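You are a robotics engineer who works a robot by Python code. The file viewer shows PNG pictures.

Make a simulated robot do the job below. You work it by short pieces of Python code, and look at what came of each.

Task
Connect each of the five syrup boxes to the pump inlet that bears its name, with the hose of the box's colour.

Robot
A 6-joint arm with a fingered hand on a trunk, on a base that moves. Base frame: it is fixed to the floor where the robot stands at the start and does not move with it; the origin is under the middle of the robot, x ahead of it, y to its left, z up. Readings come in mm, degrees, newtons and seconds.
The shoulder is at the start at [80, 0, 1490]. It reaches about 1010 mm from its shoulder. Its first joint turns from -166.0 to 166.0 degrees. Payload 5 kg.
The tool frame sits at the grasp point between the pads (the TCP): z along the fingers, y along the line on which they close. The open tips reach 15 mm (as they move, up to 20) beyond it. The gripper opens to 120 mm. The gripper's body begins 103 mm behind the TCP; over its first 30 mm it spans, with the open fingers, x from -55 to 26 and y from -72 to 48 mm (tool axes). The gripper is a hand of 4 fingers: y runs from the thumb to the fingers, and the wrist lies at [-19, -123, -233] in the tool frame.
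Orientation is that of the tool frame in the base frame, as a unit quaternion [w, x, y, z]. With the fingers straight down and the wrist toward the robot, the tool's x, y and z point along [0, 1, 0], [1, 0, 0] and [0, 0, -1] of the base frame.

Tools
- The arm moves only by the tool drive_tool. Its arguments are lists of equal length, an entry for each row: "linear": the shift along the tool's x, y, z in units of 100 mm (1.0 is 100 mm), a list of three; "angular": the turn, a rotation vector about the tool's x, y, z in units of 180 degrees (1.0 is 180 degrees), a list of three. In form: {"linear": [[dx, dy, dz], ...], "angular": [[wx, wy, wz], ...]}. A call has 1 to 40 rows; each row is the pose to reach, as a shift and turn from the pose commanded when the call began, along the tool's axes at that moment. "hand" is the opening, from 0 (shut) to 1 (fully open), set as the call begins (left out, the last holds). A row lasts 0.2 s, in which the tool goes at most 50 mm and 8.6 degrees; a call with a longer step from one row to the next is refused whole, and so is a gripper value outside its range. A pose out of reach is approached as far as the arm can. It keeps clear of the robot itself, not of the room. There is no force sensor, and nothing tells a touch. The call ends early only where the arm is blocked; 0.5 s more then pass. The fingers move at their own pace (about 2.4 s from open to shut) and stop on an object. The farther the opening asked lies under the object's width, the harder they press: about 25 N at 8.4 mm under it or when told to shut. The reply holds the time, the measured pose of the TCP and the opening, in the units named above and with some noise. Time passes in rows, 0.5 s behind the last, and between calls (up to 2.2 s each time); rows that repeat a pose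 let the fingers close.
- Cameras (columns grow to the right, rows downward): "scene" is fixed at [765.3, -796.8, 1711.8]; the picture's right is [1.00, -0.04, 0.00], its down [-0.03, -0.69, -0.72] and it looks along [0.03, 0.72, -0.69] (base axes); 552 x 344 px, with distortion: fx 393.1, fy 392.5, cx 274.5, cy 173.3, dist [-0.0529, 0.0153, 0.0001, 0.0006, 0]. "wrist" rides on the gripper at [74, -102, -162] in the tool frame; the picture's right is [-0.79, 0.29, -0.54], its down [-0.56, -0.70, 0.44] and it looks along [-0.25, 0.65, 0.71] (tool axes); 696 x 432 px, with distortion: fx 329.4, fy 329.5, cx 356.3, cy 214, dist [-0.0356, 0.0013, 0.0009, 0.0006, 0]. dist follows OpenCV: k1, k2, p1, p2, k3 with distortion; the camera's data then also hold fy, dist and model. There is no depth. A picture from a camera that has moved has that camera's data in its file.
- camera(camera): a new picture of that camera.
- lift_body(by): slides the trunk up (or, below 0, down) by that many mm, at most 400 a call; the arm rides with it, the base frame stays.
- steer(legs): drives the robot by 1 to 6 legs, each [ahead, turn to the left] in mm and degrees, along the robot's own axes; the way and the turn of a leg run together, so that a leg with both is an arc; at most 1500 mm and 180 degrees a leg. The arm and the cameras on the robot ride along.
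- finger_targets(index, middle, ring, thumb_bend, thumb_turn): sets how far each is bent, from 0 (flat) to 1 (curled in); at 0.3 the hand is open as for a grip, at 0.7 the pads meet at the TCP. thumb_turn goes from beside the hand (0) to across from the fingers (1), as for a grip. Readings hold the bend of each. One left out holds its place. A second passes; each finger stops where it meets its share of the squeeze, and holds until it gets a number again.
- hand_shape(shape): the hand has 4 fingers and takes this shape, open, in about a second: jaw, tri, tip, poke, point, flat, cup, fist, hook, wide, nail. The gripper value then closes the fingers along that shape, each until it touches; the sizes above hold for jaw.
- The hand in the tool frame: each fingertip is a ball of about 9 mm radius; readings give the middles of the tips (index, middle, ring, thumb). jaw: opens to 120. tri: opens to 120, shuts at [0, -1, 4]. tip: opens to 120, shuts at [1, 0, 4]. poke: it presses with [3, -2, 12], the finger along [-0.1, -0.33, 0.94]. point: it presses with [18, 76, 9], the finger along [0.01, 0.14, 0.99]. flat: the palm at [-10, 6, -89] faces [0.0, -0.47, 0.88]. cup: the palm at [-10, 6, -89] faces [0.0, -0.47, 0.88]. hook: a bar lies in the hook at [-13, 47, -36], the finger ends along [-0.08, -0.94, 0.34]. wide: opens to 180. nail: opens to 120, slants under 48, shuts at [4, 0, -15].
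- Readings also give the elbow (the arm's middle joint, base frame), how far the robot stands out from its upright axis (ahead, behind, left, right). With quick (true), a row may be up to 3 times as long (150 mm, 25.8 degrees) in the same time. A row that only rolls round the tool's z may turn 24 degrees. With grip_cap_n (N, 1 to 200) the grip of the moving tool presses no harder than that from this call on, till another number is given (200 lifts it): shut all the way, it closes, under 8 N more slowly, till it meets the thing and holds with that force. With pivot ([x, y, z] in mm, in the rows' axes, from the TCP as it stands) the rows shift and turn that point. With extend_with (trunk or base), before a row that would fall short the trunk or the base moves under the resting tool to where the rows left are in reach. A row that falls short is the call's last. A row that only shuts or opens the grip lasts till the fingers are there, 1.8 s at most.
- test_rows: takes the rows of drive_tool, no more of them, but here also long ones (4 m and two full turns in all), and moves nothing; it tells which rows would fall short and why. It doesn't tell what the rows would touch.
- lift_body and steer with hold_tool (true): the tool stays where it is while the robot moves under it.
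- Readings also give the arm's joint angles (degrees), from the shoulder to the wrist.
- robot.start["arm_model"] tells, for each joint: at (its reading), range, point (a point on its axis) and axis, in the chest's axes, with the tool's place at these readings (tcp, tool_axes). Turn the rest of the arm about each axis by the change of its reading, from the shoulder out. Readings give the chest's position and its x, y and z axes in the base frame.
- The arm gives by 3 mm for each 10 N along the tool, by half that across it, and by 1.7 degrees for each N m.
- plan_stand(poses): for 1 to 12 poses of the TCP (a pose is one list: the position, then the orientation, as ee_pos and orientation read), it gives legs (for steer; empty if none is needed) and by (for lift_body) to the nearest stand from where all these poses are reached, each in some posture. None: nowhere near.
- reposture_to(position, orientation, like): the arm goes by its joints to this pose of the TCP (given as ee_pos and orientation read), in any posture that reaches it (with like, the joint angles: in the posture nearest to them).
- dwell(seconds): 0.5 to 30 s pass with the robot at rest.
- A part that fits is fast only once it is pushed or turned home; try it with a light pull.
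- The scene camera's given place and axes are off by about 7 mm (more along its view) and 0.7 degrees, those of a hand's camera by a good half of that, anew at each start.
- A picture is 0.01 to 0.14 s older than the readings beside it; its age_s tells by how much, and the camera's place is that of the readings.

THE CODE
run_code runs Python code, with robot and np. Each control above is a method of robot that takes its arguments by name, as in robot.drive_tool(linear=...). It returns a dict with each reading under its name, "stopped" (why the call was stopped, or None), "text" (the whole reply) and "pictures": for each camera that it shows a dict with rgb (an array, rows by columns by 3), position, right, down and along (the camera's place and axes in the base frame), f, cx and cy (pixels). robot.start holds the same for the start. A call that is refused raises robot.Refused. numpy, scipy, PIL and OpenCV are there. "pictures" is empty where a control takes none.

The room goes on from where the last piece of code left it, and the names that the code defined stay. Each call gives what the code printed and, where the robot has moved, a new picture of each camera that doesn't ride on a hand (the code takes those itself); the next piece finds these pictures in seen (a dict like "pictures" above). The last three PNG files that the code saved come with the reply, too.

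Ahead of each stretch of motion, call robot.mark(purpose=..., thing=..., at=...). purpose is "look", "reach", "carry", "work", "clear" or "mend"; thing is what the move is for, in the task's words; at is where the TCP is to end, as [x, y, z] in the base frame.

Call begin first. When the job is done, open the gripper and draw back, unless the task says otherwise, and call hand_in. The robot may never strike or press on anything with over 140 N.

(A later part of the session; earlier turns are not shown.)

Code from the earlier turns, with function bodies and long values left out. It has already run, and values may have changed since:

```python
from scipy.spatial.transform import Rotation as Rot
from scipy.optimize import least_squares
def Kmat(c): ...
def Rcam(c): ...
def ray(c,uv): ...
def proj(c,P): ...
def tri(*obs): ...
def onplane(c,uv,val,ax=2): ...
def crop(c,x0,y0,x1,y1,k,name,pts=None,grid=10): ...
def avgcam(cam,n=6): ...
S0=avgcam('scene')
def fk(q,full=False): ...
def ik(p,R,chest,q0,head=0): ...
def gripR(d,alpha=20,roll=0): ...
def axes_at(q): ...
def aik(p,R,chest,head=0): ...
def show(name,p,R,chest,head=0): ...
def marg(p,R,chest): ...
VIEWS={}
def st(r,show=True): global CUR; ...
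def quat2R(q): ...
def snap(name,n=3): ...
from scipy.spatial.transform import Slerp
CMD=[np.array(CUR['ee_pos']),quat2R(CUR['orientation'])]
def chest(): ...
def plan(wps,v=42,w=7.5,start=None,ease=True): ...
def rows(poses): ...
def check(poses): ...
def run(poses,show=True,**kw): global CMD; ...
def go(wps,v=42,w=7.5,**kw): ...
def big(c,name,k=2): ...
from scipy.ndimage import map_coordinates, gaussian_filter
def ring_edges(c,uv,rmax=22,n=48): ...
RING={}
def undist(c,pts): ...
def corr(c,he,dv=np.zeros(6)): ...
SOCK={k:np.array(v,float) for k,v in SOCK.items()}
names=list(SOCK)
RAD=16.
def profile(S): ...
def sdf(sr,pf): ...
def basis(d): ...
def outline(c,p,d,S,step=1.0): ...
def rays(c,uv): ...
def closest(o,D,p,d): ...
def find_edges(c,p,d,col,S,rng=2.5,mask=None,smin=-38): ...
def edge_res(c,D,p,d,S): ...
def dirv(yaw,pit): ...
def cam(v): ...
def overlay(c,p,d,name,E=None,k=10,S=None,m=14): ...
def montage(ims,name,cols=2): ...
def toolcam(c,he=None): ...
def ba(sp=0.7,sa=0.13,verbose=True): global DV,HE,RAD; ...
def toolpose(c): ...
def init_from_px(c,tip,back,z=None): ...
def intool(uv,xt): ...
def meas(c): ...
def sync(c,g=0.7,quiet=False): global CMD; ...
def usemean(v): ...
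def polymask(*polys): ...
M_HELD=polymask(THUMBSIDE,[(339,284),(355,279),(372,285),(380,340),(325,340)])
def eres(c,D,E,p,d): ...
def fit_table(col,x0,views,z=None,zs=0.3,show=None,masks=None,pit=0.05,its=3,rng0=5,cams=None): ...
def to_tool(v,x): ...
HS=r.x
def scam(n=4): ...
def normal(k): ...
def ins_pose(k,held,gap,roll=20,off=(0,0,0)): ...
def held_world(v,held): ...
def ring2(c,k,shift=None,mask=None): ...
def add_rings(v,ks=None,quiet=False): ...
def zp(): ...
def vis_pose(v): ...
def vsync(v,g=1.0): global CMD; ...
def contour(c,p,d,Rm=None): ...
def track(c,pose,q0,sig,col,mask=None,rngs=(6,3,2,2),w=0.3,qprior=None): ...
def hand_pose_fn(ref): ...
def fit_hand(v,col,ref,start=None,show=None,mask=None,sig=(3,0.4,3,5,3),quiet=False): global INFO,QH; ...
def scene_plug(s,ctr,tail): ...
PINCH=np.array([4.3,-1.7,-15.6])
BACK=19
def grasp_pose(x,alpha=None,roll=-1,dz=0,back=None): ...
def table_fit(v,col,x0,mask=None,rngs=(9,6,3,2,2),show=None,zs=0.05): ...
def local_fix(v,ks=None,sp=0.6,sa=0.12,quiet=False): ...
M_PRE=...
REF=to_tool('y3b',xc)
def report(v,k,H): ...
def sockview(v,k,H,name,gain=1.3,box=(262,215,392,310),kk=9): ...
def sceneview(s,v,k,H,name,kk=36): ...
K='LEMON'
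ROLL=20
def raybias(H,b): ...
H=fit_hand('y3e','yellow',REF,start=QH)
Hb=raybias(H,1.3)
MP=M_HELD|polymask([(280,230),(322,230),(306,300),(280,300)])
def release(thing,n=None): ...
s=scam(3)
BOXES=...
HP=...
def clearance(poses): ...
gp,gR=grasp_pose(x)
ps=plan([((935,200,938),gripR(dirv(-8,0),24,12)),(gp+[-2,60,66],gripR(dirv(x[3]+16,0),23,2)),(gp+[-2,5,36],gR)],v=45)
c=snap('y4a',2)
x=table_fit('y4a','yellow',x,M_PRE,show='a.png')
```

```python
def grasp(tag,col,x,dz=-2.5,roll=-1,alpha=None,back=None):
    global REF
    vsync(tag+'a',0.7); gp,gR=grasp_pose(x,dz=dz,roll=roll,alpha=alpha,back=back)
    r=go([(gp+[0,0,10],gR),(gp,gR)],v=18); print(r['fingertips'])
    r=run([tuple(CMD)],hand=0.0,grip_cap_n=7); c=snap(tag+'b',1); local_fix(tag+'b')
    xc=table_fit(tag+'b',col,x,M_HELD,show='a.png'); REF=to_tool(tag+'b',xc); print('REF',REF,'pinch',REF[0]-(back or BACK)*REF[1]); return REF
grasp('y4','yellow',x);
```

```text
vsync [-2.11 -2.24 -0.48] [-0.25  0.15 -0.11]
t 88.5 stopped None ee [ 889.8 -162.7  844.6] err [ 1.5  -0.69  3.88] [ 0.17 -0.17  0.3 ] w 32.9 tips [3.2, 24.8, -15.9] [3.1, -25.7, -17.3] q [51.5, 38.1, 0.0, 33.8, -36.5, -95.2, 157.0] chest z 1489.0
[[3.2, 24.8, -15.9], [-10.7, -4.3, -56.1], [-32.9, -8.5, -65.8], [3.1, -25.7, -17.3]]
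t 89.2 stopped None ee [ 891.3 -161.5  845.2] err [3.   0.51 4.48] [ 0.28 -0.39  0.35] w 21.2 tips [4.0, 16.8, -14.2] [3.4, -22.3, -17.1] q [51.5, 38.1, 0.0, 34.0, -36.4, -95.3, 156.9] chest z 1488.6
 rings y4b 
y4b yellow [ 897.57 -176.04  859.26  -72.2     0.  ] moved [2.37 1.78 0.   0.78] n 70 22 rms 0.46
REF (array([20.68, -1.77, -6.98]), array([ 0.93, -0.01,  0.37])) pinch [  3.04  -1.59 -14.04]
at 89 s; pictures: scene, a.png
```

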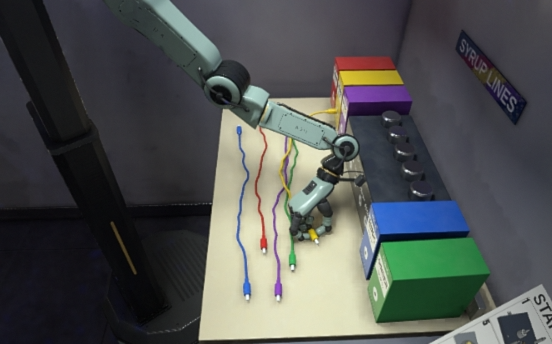

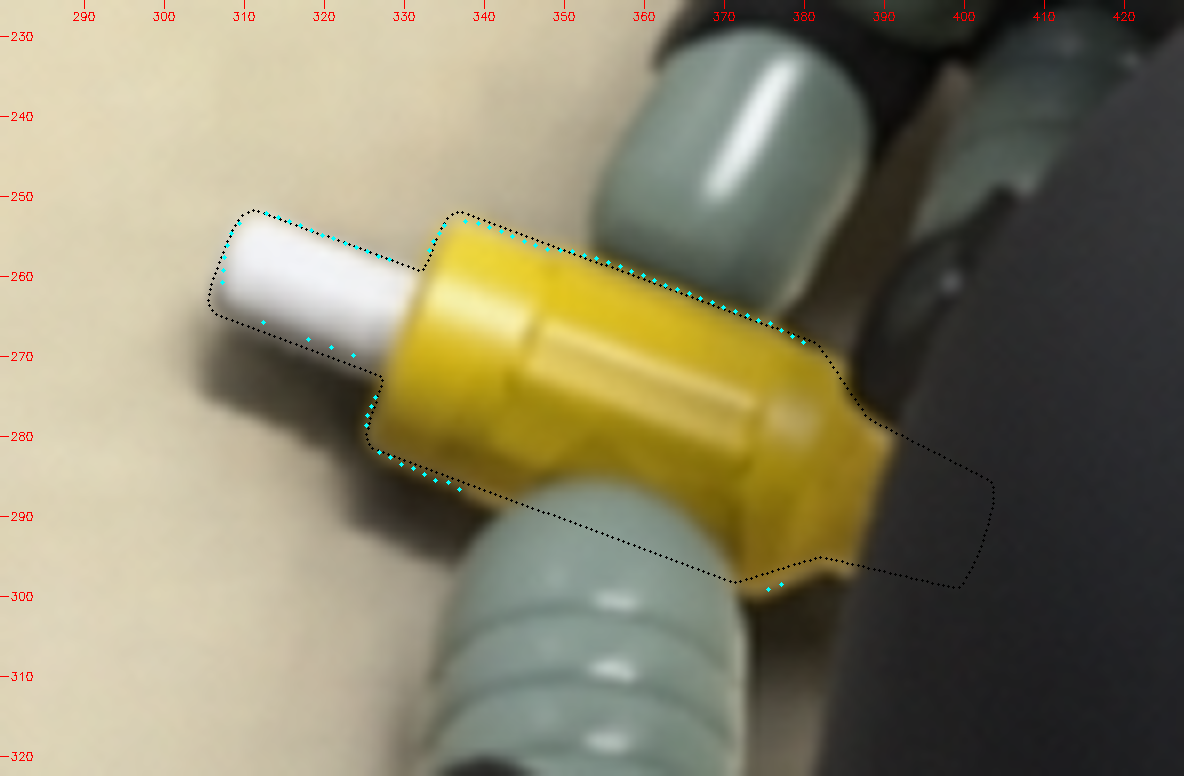

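```python
def carry(tag,col,k,via,roll,thing,v=30,w=8.2,dry=False):
    global H,K,ROLL,COL,TAG,THING
    K,ROLL,COL,TAG,THING=k,roll,col,tag,thing
    p0,R0=CMD; ps=[(p0+[0,0,4],R0),(p0+[0,0,13],R0)]
    ps+=plan(via+[ins_pose(K,REF,42,ROLL),ins_pose(K,REF,25,ROLL)],v=v,w=w,start=ps[-1]); check(ps); clearance(ps[3:]+[ins_pose(K,REF,-20,ROLL)])
    if dry: return ps
    robot.mark(purpose='carry',thing=thing,at=ins_pose(K,REF,2,ROLL)[0].round().tolist())
    r=run(ps,grip_cap_n=10); snap(tag+'c',1); local_fix(tag+'c'); H=fit_hand(tag+'c',col,REF)
    if INFO['n']<50 or INFO['rms']>0.9 or r['stopped'] or (tag+'c',K) not in RING: print('CHECK FAILED'); return False
    report(tag+'c',K,H); vsync(tag+'c'); return True
def enter(suffix='',bias=0.5,off=(0,0,0)):
    global H,Hb,IMS,SC
    tag=TAG+suffix; H1=H; Hb=raybias(H,bias)
    run([ins_pose(K,Hb,g,ROLL,off) for g in (19,11,5,2.5)]); snap(tag+'d',1); usemean(tag+'d'); H=fit_hand(tag+'d',COL,REF,start=QH); report(tag+'d',K,H); Hd=H
    if INFO['n']<50 or INFO['rms']>0.9: print('CHECK FAILED'); sockview(tag+'d',K,H,'a.png'); return False
    vsync(tag+'d',0.4); Hb=raybias(H,bias); Hb=(Hb[0]+0.3*np.array([-0.37,0,0.93]),Hb[1]); q1=QH.copy()
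    robot.mark(purpose='work',thing=THING,at=ins_pose(K,Hb,-14,ROLL)[0].round().tolist())
    run([ins_pose(K,Hb,g,ROLL,off) for g in (1.2,-0.5,-3,-6)]); snap(tag+'e',1); usemean(tag+'e')
    H=fit_hand(tag+'e',COL,REF,start=QH,mask=MP); e=report(tag+'e',K,H); slip=q1[0]-QH[0]; ok=slip<1.3 and e[0]>2 and INFO['sd'][0]<1
    print('slip',round(slip,2),'ENTERED' if ok else 'NOT SURE'); IMS=[(tag+'d',Hd),(tag+'e',H)]
    return ok
def home(suffix=''):
    tag=TAG+suffix
    r=run([ins_pose(K,Hb,g,ROLL) for g in (-8,-11,-14,-17,-20,-22.5)],grip_cap_n=30); snap(tag+'f',1); usemean(tag+'f')
    r=run([ins_pose(K,Hb,g,ROLL) for g in (-18,-14,-10)],grip_cap_n=5); snap(tag+'g',1); usemean(tag+'g'); IMS.extend([(tag+'f',H),(tag+'g',H)])
def showims(gain=1.2): montage([sockview(v,K,h,None,gain=gain,box=(275,225,400,310),kk=7) for v,h in IMS],'a.png')
p0,R0=CMD
if carry('y4','yellow','pLEMON',[(p0+[12,14,42],gripR(dirv(-58,0),22,0))],5,'yellow hose, near plug to the LEMON inlet'):
    if enter(): home()
    else: sceneview(scam(1),IMS[-1][0],K,H,'b.png')
    showims()
```

```text
13 rows; q min [  47.   12.   34.  -41. -100.   86.] max [ 52.  38.  87. -28. -72. 157.] end [ 50.  14.  83. -28. -72.  87.]
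 clearance (np.float64(1.1), 'row', 10, 'pt', (3, -45, -26), 'box', 2)
t 92.5 stopped None ee [977.5 -83.3 890.1] err [ 1.81 -0.68 -0.16] [ 0.39 -0.23  0.14] w 10.7 tips [5.2, 12.8, -15.8] [4.4, -18.6, -17.4] q [49.8, 14.2, 0.0, 83.3, -27.6, -71.7, 86.8] chest z 1488.6
 rings y4c pGINGER[2.7 0.1]/0.10 pLEMON[1.4 0.9]/0.08 pBERRY[0.8 0.8]/0.10
 DV [-0.39 -0.72 -1.24 -0.07 -0.02  0.1 ]
y4c in hand: along,y,z,yaw,pitch [-0.92 -0.02  0.67  1.92 -0.42] sd [0.55 0.39 0.92 2.23 2.79] tip [32.64 -0.98 -1.68] n 20 7 rms 0.74
CHECK FAILED
at 93 s; pictures: scene
```

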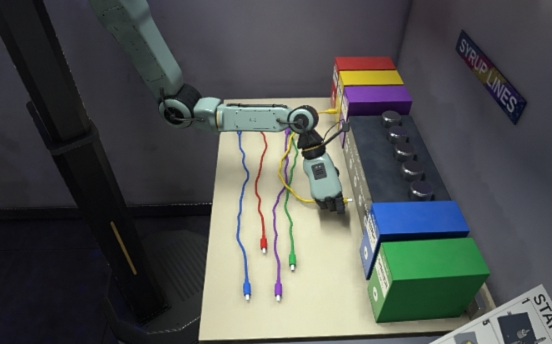

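```python
sockview('y4c',K,H,'a.png',gain=1.0,box=(240,200,400,320),kk=9)
```

```text
at 93 s; pictures: a.png
```

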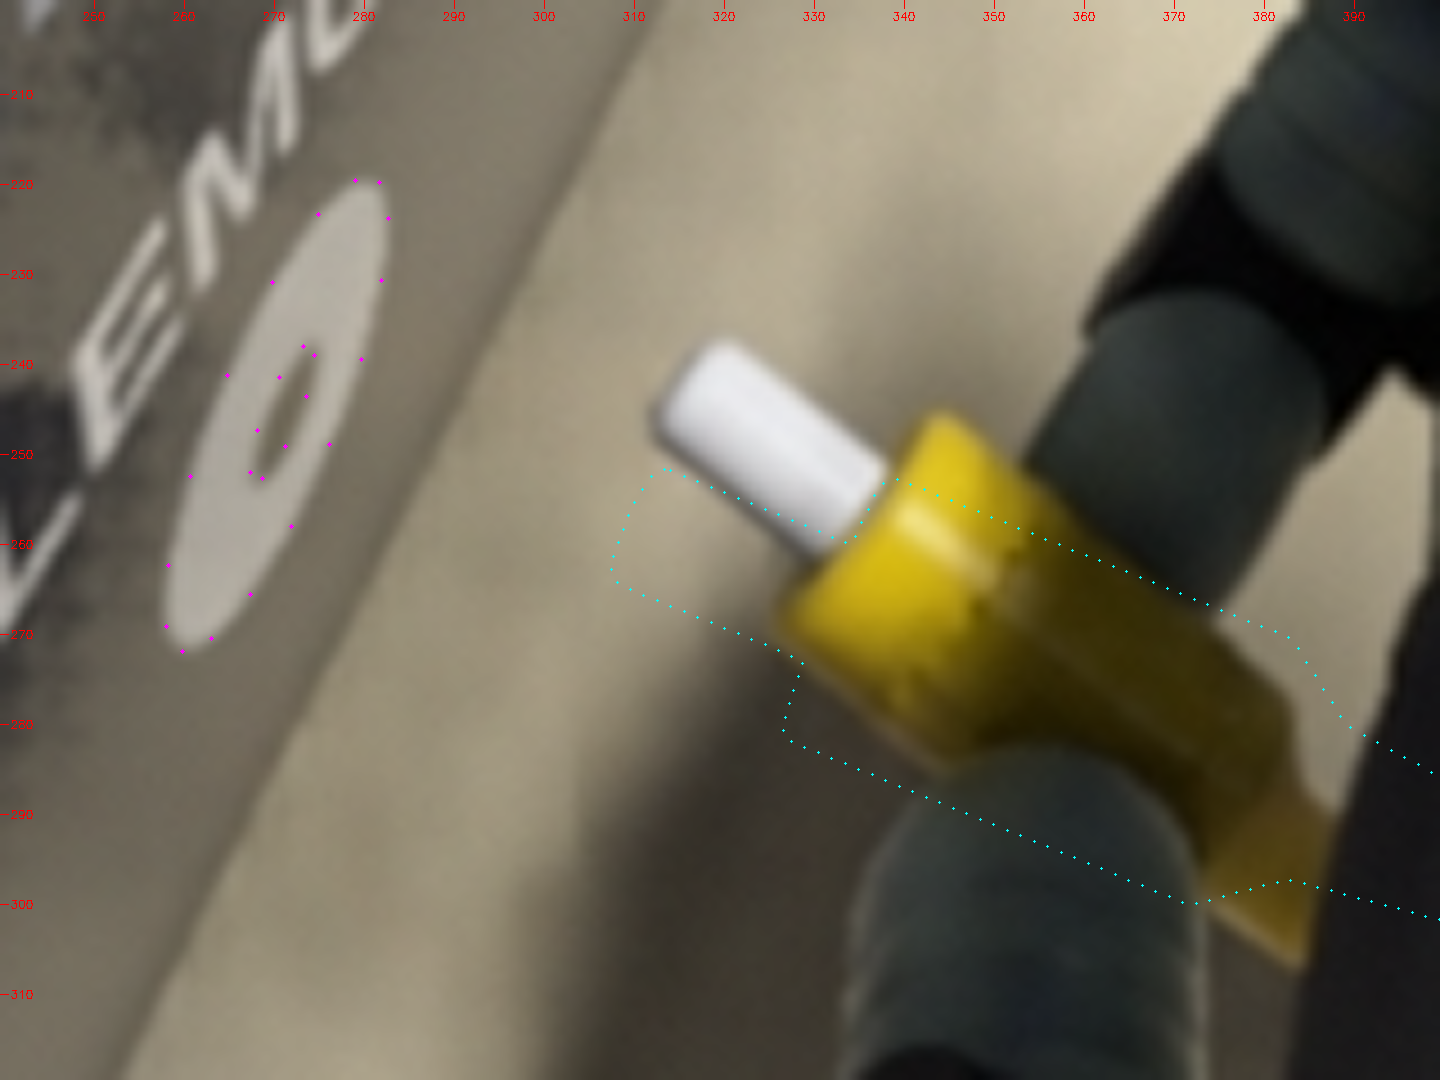

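```python
def fit_wide(v,col,ref,start=None,mask=None,sig=(3,0.5,3,12,8),yaws=(-24,-16,-8,0,8,16,24)):
    tc=toolcam(VIEWS[v]); pose=hand_pose_fn(ref); best=None; st0=np.array([0,0,2,0,0.]) if start is None else np.array(start)
    for y in yaws:
        q,info=track(tc,pose,st0+[0,0,0,y,0],sig,col,M_HELD if mask is None else mask,rngs=(5,2.5)); sc=info['n']/(0.5+info['rms'])
        if best is None or sc>best[0]: best=(sc,q)
    return fit_hand(v,col,ref,start=best[1],mask=mask,sig=sig)
c=snap('y4c2',1); s=scam(1); usemean('y4c2'); local_fix('y4c2')
H=fit_wide('y4c2','yellow',REF); report('y4c2',K,H)
sockview('y4c2',K,H,'a.png',gain=1.3,box=(290,215,400,320),kk=10)
p,d=held_world('y4c2',H); print(proj(s,[p+14*d,p,SOCK[K]])); crop(s,336,188,366,212,36,'b.png',pts=proj(s,[p+14*d,p,SOCK[K]]),grid=2)
```

```text
rings y4c2 pGINGER[2.6 0.2]/0.11 pLEMON[1.3 0.9]/0.07 pBERRY[0.8 0.7]/0.08
 DV [-0.41 -0.76 -1.09 -0.09 -0.01  0.1 ]
y4c2 in hand: along,y,z,yaw,pitch [ 1.31  0.03  0.3  19.33 -7.9 ] sd [0.33 0.48 0.77 2.82 4.31] tip [34.62  7.73 -5.29] n 79 31 rms 0.39
 y4c2 tip rel socket (in,left,up) [-23.72 -10.2    3.64] yaw,pitch [-19.14   5.9 ]
[[351.73 201.63]
 [346.66 200.86]
 [359.34 199.57]]
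at 94 s; pictures: a.png, b.png
```

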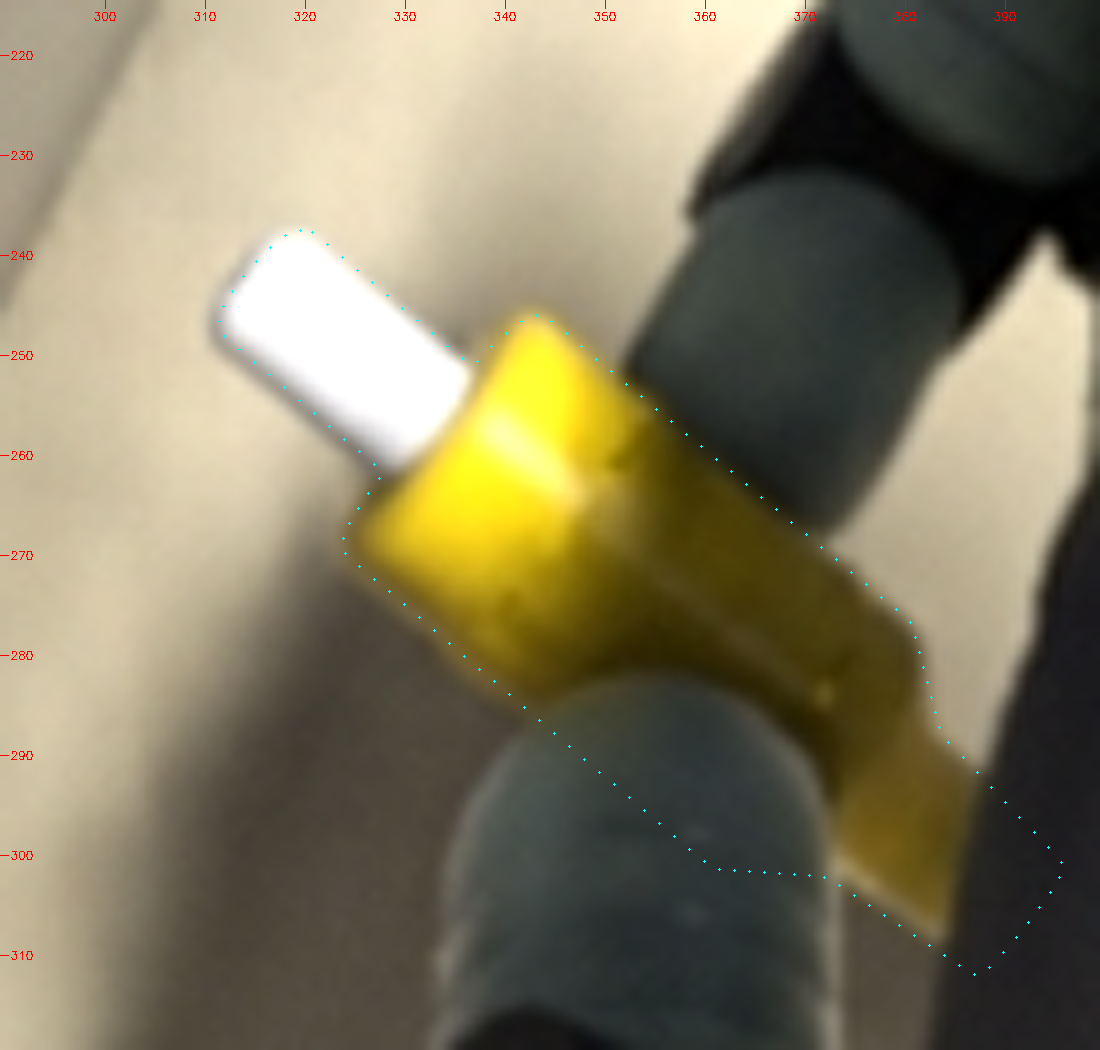

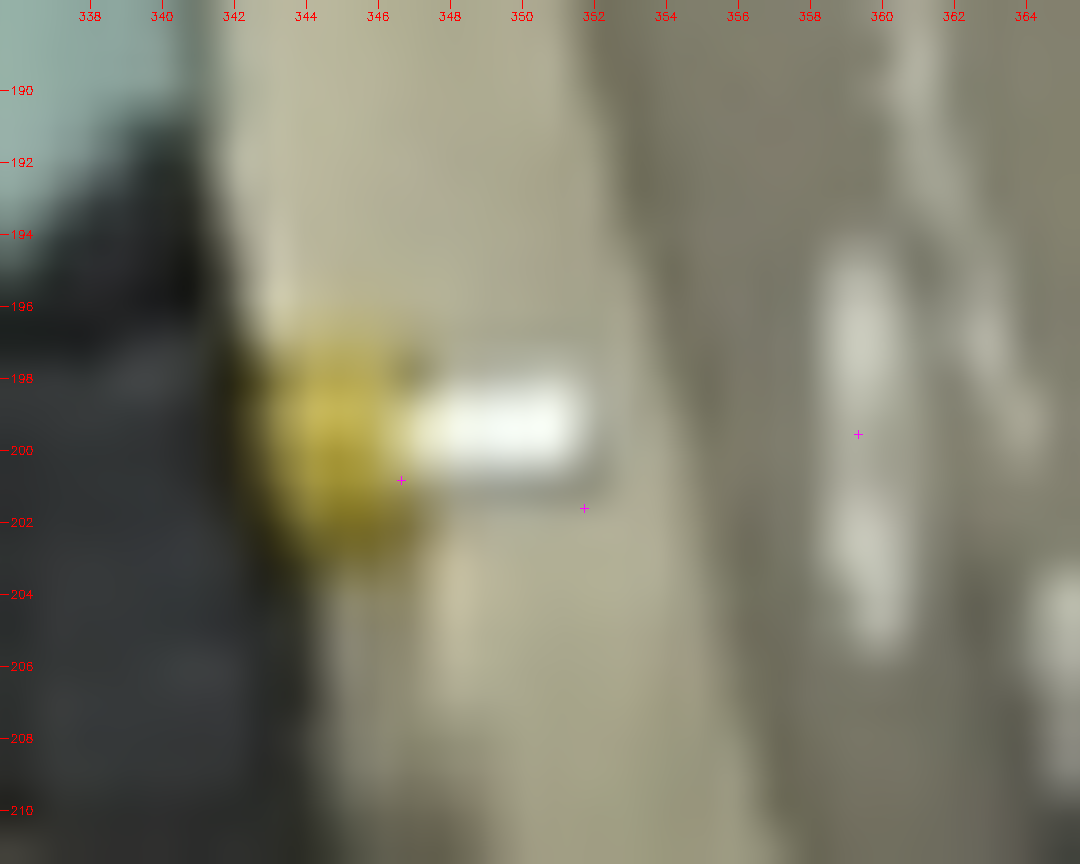

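```python
SC0=corr(S0,HS); SOFF={}; ims=[]
for k in names:
    u=proj(SC0,SOCK[k]); th=np.arange(72)*np.pi/36; a,b=basis(normal(k)); O=proj(SC0,SOCK[k]+RAD*(np.outer(np.cos(th),a)+np.outer(np.sin(th),b)))
    top,bot=O[O[:,1].argmin()],O[O[:,1].argmax()]; g=S0['rgb'].astype(float).min(2); ax=(bot-top)/(bot-top)[1]; h=(bot-top)[1]/2
    tt=np.arange(-h-3,h+3,.05); best=None
    for du in np.arange(-1,1.01,.2):
        v=map_coordinates(g,[u[1]+tt,u[0]+du+tt*ax[0]],order=3); sc=v[np.abs(tt)<h-1].mean()
        if best is None or sc>best[0]: best=(sc,du,v)
    _,du,v=best; G=v[20:]-v[:-20]; tg=tt[10:-10]; e=[]
    for sg in (-1,1):
        m_=np.abs(tg-sg*h)<1.8; ww=np.clip(-sg*G*m_,0,None); ww=np.clip(ww-.6*ww.max(),0,None); e.append(ww@tg/ww.sum())
    SOFF[k]=np.array([du,np.mean(e)]); print(k,u,SOFF[k],'half',round(h,2),round((e[1]-e[0])/2,2))
    ui=u.astype(int); ims.append(crop(S0,ui[0]-6,ui[1]-10,ui[0]+7,ui[1]+11,24,None,pts=u+SOFF[k],grid=0))
montage(ims,'a.png',5)
```

```text
COLA [332.61  95.19] [ 0.2  -0.07] half 4.4 4.32
LEMON [336.56 110.52] [0.2 0. ] half 4.61 3.88
BERRY [340.93 127.48] [-0.    0.28] half 4.83 4.44
pTONIC [346.07 147.46] [0.4  0.08] half 5.11 4.3
pCOLA [350.12 163.27] [ 0.2  -0.05] half 5.33 4.69
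pGINGER [354.53 180.57] [0.2  0.33] half 5.58 5.25
pLEMON [359.34 199.57] [0.2  0.49] half 5.86 5.46
pBERRY [364.62 220.51] [0.4  0.14] half 6.19 5.3
TONIC [364.72 251.7 ] [1.   0.65] half 6.71 6.33
GINGER [374.2  292.74] [1.   0.78] half 7.43 7.0
at 94 s; pictures: a.png
```

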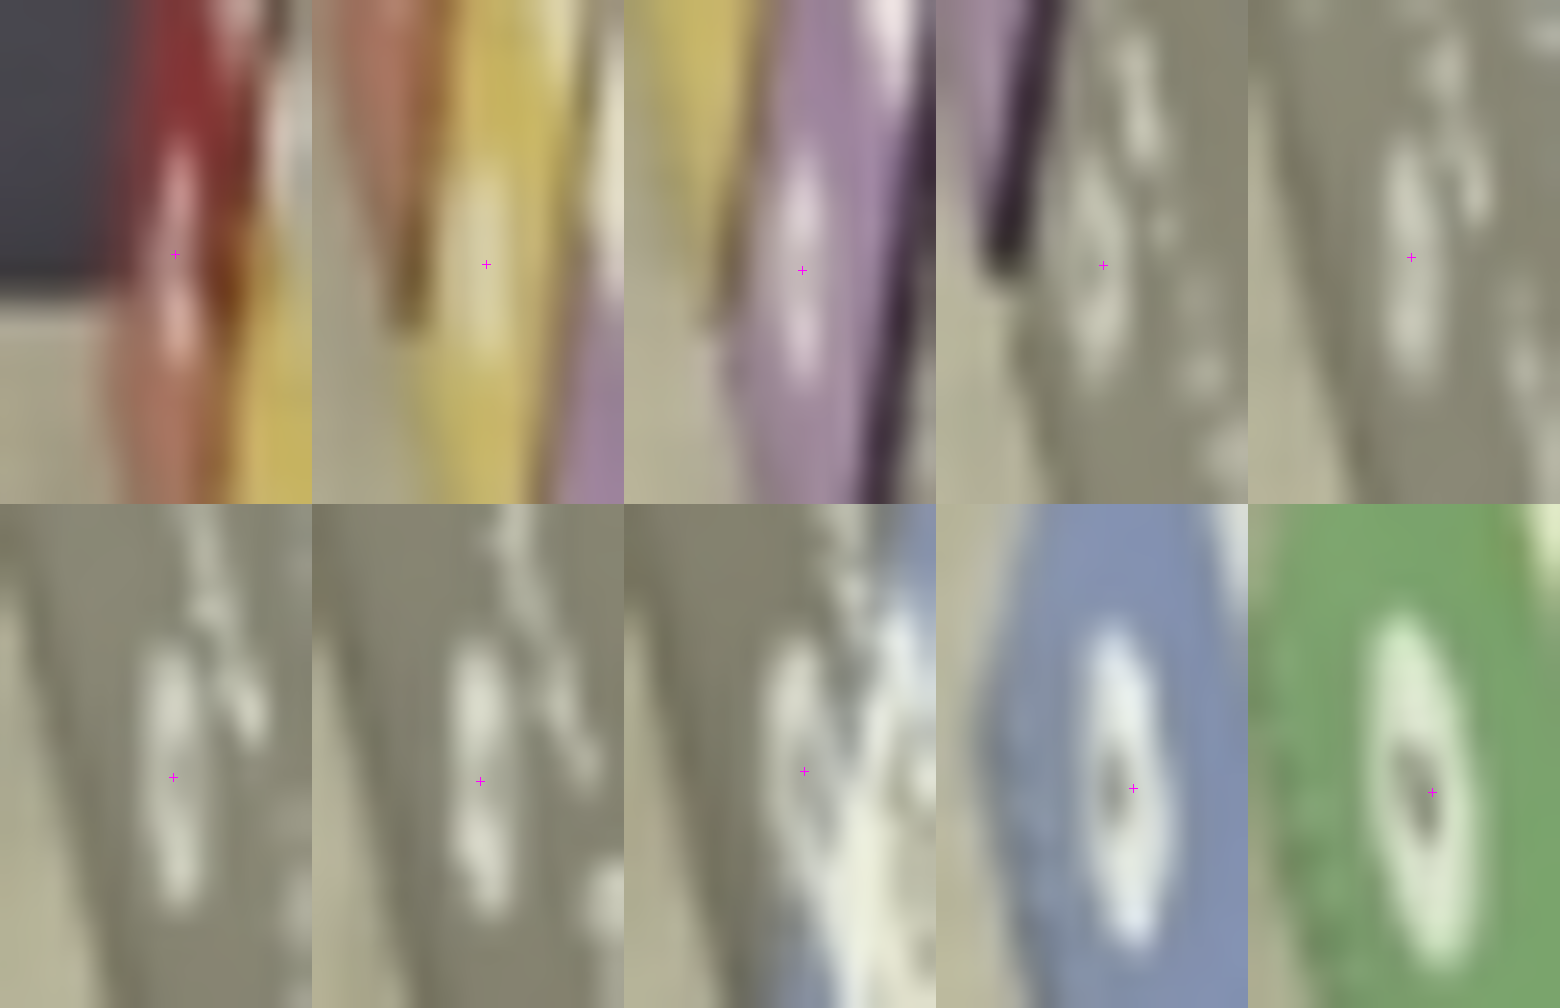

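```python
VOFF=dict(zip(names,[0,.03,.1,.13,.17,.27,.36,.38,.55,.65]))
def scene_pin(s,p,d,k,rng=4.5):
    "row of the pin's axis in the scene picture, at 7 mm along the pin"
    U=proj(s,p+np.outer(np.linspace(4,10,7),d)); tt=np.arange(-rng-3,rng+3.01,.1); g=s['rgb'].astype(float).min(2)
    v=map_coordinates(g,[U[:,1][:,None]+tt,U[:,0][:,None]+0*tt],order=1).mean(0); mm=np.linalg.norm(p-s['position'])/393; h=int(round(62/mm))
    sc=v[h:-h]-0.5*(v[:-2*h]+v[2*h:]); tg=tt[h:-h]; sc=np.where(np.abs(tg)<=rng,sc,-99); j=sc.argmax(); w=np.clip(sc-.4*sc[j],0,None)*(np.abs(tg-tg[j])<2)
    return U[3,1]+(w@tg)/w.sum()+1.6/mm-VOFF[k],sc[j]
def fit2(v,s,start,wide=False,mask=None):
    "held plug from the hand camera, its tilt toward that camera from the scene camera"
    global QH
    sig=np.array((3,0.5,3,12,12.)); pose=hand_pose_fn(REF); tc=toolcam(VIEWS[v])
    H=fit_wide(v,COL,REF,start=start,mask=mask,sig=sig) if wide else fit_hand(v,COL,REF,start=start,mask=mask,sig=sig,quiet=True)
    q=QH.copy(); vo,con=scene_pin(s,*held_world(v,H),K)
    c=cam(v); M=Rcam(c).T@Rcam(tc); W=lambda P:c['position']+M@(P-tc['position'])
    def feats(q):
        p,d=pose(q); a=proj(tc,[p+10*d,p-22*d]); return a,proj(s,W(p+7*d))[1]
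    a0,v0=feats(q); t=a0[0]-a0[1]; t/=np.linalg.norm(t); nn=np.array([-t[1],t[0]]); q0=q.copy()
    if con>12:
        def f(q):
            a,vv=feats(q); return np.r_[(a-a0)@nn/0.2,(a[0]-a0[0])@t/0.3,(vv-vo)/0.2,q[1]/0.5,(q[3:]-q0[3:])/12]
        q=least_squares(f,q,method='lm').x
    QH=q; H=pose(q); print(f' {v} n {INFO["n"]} rms {INFO["rms"]:.2f} scene row {vo:.2f} vs {v0:.2f} contrast {con:.0f} -> q',q)
    return H
def aim_R(H):
    R=ins_pose(K,REF,0,ROLL)[1]; n=normal(K); a=np.cross([0,0,1],n); d=R@H[1]; yaw=np.degrees(np.arctan2(d@a,d@n)); pit=np.degrees(np.arcsin(d[2]))
    cp=pit if pit<0 else min(max(0,pit-6),8); cy=np.clip(0.85*yaw,-14,14); print(' skew at nominal hand: yaw',round(yaw,1),'pitch',round(pit,1),'hand takes',round(cy,1),round(cp,1))
    return Rot.from_rotvec(a*np.radians(cp)).as_matrix()@Rot.from_euler('z',-cy,degrees=True).as_matrix()@R
def pose_g(H,R,g,beta=0,off=(0,0,0)):
    n=normal(K); Pm=H[0]-((H[0]-PINCH)@H[1])*H[1]; L=np.linalg.norm(H[0]+14*H[1]-Pm); d=(1-beta)*R@H[1]+beta*n; d/=np.linalg.norm(d)
    return SOCK[K]+np.array(off,float)-g*n-L*d-R@Pm,R
def look(tag,wide=False,fix=False,mask=None):
    global H,SC
    snap(tag,1); SC=scam(1); VIEWS[tag]['scene']=SC
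    if fix: local_fix(tag,quiet=True)
    else: usemean(tag)
    H=fit2(tag,SC,QH,wide,mask); return report(tag,K,H)
def close_up(tag):
    global RA
    RA=aim_R(H); p0,R0=CMD; sl=Slerp([0,1],Rot.from_matrix([R0,RA]))
    ps=[pose_g(H,sl(f).as_matrix(),g) for g,f in ((22,.45),(16,.9),(10,1),(5.5,1),(3.5,1))]; clearance(ps); run(ps); return look(tag)
def both(v,H,name=None):
    a=sockview(v,K,H,None,gain=1.2,box=(275,220,400,315),kk=7); b=sceneview(VIEWS[v]['scene'],v,K,H,None,kk=29)
    if name: montage([a,b],name)
    return [a,b]
e=look('y4c3',fix=True); vsync('y4c3'); Hc=H
e=close_up('y4d'); montage(both('y4c3',Hc)+both('y4d',H),'a.png')
```

```text
y4c3 n 81 rms 0.39 scene row 199.55 vs 200.82 contrast 82 -> q [  1.11  -0.08   0.07  12.68 -18.3 ]
 y4c3 tip rel socket (in,left,up) [-24.16  -7.2    9.2 ] yaw,pitch [-13.51  16.3 ]
vsync [ 1.87 -0.18  0.8 ] [ 0.4  -0.24 -0.01]
 skew at nominal hand: yaw -13.9 pitch 16.2 hand takes -11.9 8
 clearance (np.float64(19.8), 'row', 4, 'pt', (5, 52, -45), 'box', 2)
t 95.3 stopped None ee [994.6 -80.4 884.2] err [ 0.02  1.87 -2.19] [-0.3   0.13  0.19] w 9.5 tips [4.4, 12.1, -13.8] [3.9, -19.0, -16.1] q [51.0, 19.2, 0.0, 77.6, -23.2, -72.7, 70.9] chest z 1488.6
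 y4d n 87 rms 0.43 scene row 199.20 vs 200.74 contrast 26 -> q [  3.17  -0.11   4.5    8.75 -29.01]
 y4d tip rel socket (in,left,up) [-4.07  4.11 -0.46] yaw,pitch [ 0.9  17.57]
 scene px tip,socket [351.67 199.47] [359.34 199.57]
 scene px tip,socket [357.6  198.63] [359.34 199.57]
at 96 s; pictures: scene, a.png
```

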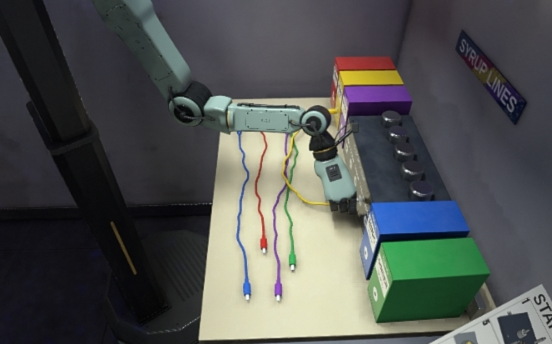

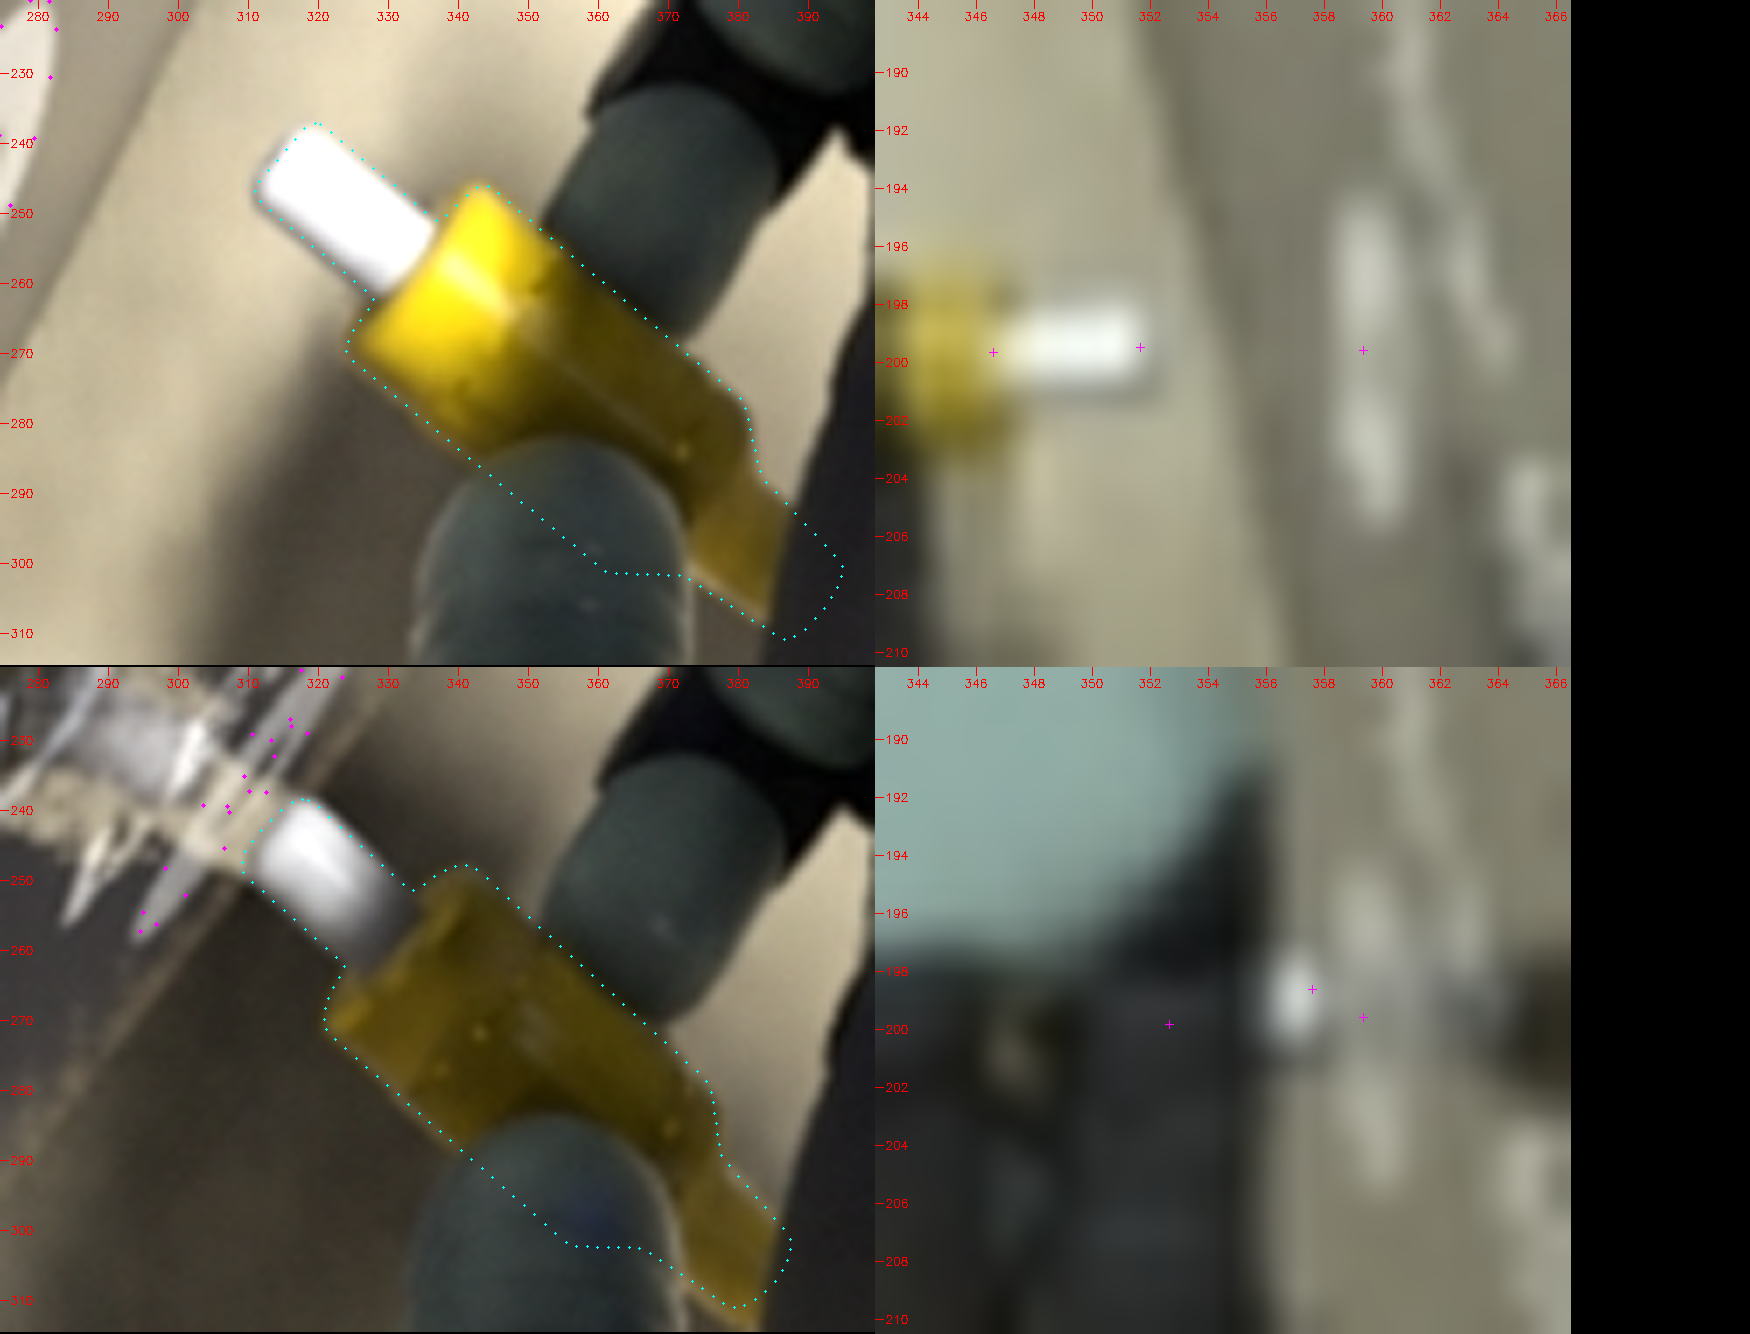

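```python
def scene_pin(s,p,d,k,st,rng=4.5):
    U=proj(s,p+np.outer(np.linspace(st-2,st+2,5),d)); tt=np.arange(-rng-3,rng+3.01,.1); g=s['rgb'].astype(float).min(2)
    v=map_coordinates(g,[U[:,1][:,None]+tt,U[:,0][:,None]+0*tt],order=1).mean(0); mm=np.linalg.norm(p-s['position'])/393; h=int(round(62/mm))
    sc=v[h:-h]-0.5*(v[:-2*h]+v[2*h:]); tg=tt[h:-h]; sc=np.where(np.abs(tg)<=rng,sc,-99); j=sc.argmax(); w=np.clip(sc-.4*sc[j],0,None)*(np.abs(tg-tg[j])<2)
    return U[2,1]+(w@tg)/max(w.sum(),1e-9)+1.6/mm-VOFF[k],sc[j]
def fit2(v,s,start,wide=False,mask=None,use_scene=True):
    global QH
    sig=np.array((3,0.5,3,12,12.)); pose=hand_pose_fn(REF); tc=toolcam(VIEWS[v]); mask=M_HELD if mask is None else mask
    if wide: fit_wide(v,COL,REF,start=start,mask=mask,sig=sig); start=QH
    start=np.array(start); global INFO
    q,INFO=track(tc,pose,start,(3,0.5,3,5,3),COL,mask,qprior=start*[1,0,1,1,1]); H=pose(q); ST=10.5
    vo,con=scene_pin(s,*held_world(v,H),K,ST,rng=4.5 if wide else 2.5)
    c=cam(v); M=Rcam(c).T@Rcam(tc); W=lambda P:c['position']+M@(P-tc['position'])
    def feats(q):
        p,d=pose(q); a=proj(tc,[p+10*d,p-22*d]); return a,proj(s,W(p+ST*d))[1]
    a0,v0=feats(q); t=a0[0]-a0[1]; t/=np.linalg.norm(t); nn=np.array([-t[1],t[0]]); q0=q.copy()
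    if con>15 and use_scene:
        def f(q):
            a,vv=feats(q); return np.r_[(a-a0)@nn/0.2,(a[0]-a0[0])@t/0.3,(vv-vo)/0.22,q[1]/0.5,(q[3:]-q0[3:])/(12 if wide else 3)]
        q=least_squares(f,q,method='lm').x
    QH=q; print(f' {v} n {INFO["n"]} rms {INFO["rms"]:.2f} scene row {vo:.2f} vs {v0:.2f} contrast {con:.0f} -> q',q)
    return pose(q)
def centre(tag,e,nmax=3,tol=0.8):
    n=normal(K); a=np.cross([0,0,1],n)
    for i in range(nmax):
        if np.hypot(e[1],e[2])<tol+0.15*i: break
        dp=-e[1]*a-e[2]*np.array([0,0,1.])+max(0,-2.8-e[0])*n; dp*=1+0.5/max(np.linalg.norm(dp),1)
        run([(CMD[0]+dp,CMD[1])],show=False); e=look(f'{tag}{i}')
    return e
def start_in(tag,e,depth=6.5):
    "push the tip in along the socket's axis, levelling the plug once the tip is inside"
    global H,RA
    n=normal(K); a=np.cross([0,0,1],n); p0,R0=CMD; RA=R0; base=pose_g(H,R0,-e[0])[0]; shift=p0-base-0.8*(e[1]*a+e[2]*np.array([0,0,1.]))
    d=R0@H[1]; sl=(d-(d@n)*n)/(d@n); q1=QH.copy(); ps=[]
    for g,b in ((0.5,0),(-1.5,0),(-3.5,.15),(-5,.55),(-depth,.9)):
        p,R=pose_g(H,R0,g,b); ps.append((p+shift+np.clip(-g-1.5,0,2)*sl*0.5,R))
    robot.mark(purpose='work',thing=THING,at=(ps[-1][0]+8*n).round().tolist())
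    run(ps); snap(tag,1); usemean(tag); VIEWS[tag]['scene']=scam(1)
    dd=R0.T@(0.1*d+0.9*n); p_,d0=REF; ey=np.array([0,1.,0])-d0[1]*d0; ey/=np.linalg.norm(ey); st=QH.copy(); st[3:]=np.degrees([dd@ey/(dd@d0),dd@np.cross(d0,ey)/(dd@d0)])
    H=fit2(tag,VIEWS[tag]['scene'],st,mask=face_mask(tag),use_scene=False); e=report(tag,K,H); print(' slip',round(q1[0]-QH[0],2),'sd',INFO['sd'][0].round(2)); return e
def face_mask(v,m=1.5):
    a,b=basis(normal(K)); c=cam(v); n=normal(K); P=[SOCK[K]+s*np.cross([0,0,1],n)+t*n for s,t in ((-40,-m),(40,-m),(40,25),(-40,25))]
    return M_HELD|polymask(proj(c,P).round())
e=look('y4d2'); e=centre('y4dc',e); last=list(VIEWS)[-1]; Hc=H
if np.hypot(e[1],e[2])<1.3 and e[0]<0.5:
    e=start_in('y4e',e); montage(both(last,Hc)+both('y4e',H),'a.png')
else: both(last,H,'a.png')
```

```text
y4d2 n 86 rms 0.70 scene row 199.86 vs 198.89 contrast 38 -> q [  3.09   0.4    7.48   6.47 -25.12]
 y4d2 tip rel socket (in,left,up) [-4.18  5.15 -5.  ] yaw,pitch [ 3.23 14.73]
 y4dc0 n 89 rms 0.46 scene row 199.71 vs 199.39 contrast 19 -> q [  3.41   0.13   6.63   6.67 -23.96]
 y4dc0 tip rel socket (in,left,up) [-3.33 -0.99  1.97] yaw,pitch [ 3.07 13.77]
 y4dc1 n 88 rms 0.68 scene row 199.64 vs 199.54 contrast 18 -> q [  3.34   0.03   6.75   5.67 -23.71]
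 y4dc1 tip rel socket (in,left,up) [-1.76  1.72 -0.87] yaw,pitch [ 4.02 13.65]
 y4dc2 n 89 rms 0.59 scene row 199.56 vs 200.23 contrast 10 -> q [  3.5   -0.03   6.54   5.64 -24.12]
 y4dc2 tip rel socket (in,left,up) [-2.18 -1.7   0.44] yaw,pitch [ 4.01 14.03]
 scene px tip,socket [358.71 199.93] [359.34 199.57]
at 104 s; pictures: scene, a.png
```

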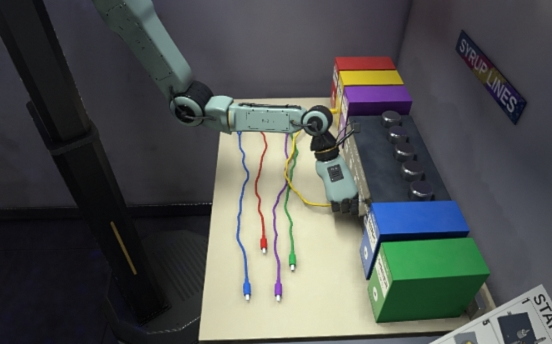

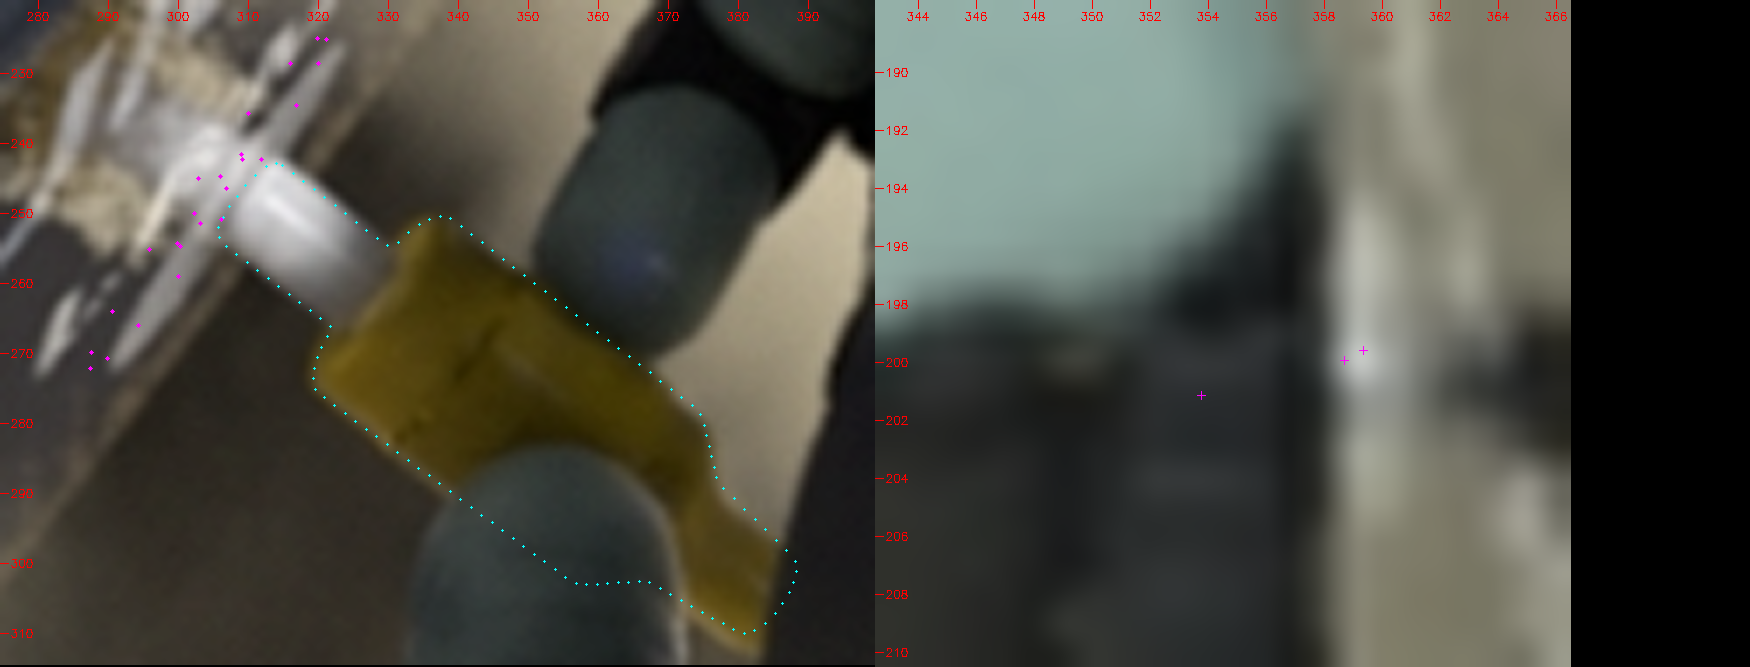

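```python
def start_in(tag,e,depth=6.5,gain=0.7):
    global H,RA,SHIFT
    n=normal(K); a=np.cross([0,0,1],n); p0,R0=CMD; RA=R0; base=pose_g(H,R0,-e[0])[0]; lat=-gain*(e[1]*a+e[2]*np.array([0,0,1.])); shift=p0-base+lat; SHIFT=shift
    d=R0@H[1]; sl=(d-(d@n)*n)/(d@n); q1=QH.copy(); ps=[(p0+lat,R0)] if np.linalg.norm(lat)>0.5 else []
    for g,b in ((0.3,0),(-1.5,0),(-3.5,.15),(-5,.55),(-depth,.9)):
        p,R=pose_g(H,R0,g,b); ps.append((p+shift+np.clip(-g-1.5,0,2)*sl*0.5*(1-b),R))
    robot.mark(purpose='work',thing=THING,at=(ps[-1][0]+8*n).round().tolist())
    run(ps); snap(tag,1); usemean(tag); VIEWS[tag]['scene']=scam(1)
    dd=R0.T@(0.1*d+0.9*n); p_,d0=REF; ey=np.array([0,1.,0])-d0[1]*d0; ey/=np.linalg.norm(ey); st=QH.copy(); st[3:]=np.degrees([dd@ey/(dd@d0),dd@np.cross(d0,ey)/(dd@d0)])
    H=fit2(tag,VIEWS[tag]['scene'],st,mask=face_mask(tag),use_scene=False); e=report(tag,K,H); print(' slip',round(q1[0]-QH[0],2),'sd',INFO['sd'][0].round(2)); return e
H0=H
e=start_in('y4e',np.array([-1.2,-1.45,-0.2])); both('y4e',H,'a.png');
```

```text
t 106.1 stopped None ee [1000.6  -85.3  896.2] err [-2.69  0.58 -1.51] [-0.16  0.16 -0.02] w 7.8 tips [5.4, 13.0, -13.2] [3.6, -18.0, -16.0] q [51.2, 20.6, 0.0, 77.1, -23.0, -73.7, 70.5] chest z 1488.6
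 y4e n 72 rms 0.63 scene row 197.80 vs 199.71 contrast 14 -> q [  2.96  -0.03   6.6    8.21 -10.2 ]
 y4e tip rel socket (in,left,up) [ 2.9   0.12 -0.44] yaw,pitch [2.75 0.98]
 slip 0.54 sd 0.45
 scene px tip,socket [360.34 199.62] [359.34 199.57]
at 106 s; pictures: scene, a.png
```

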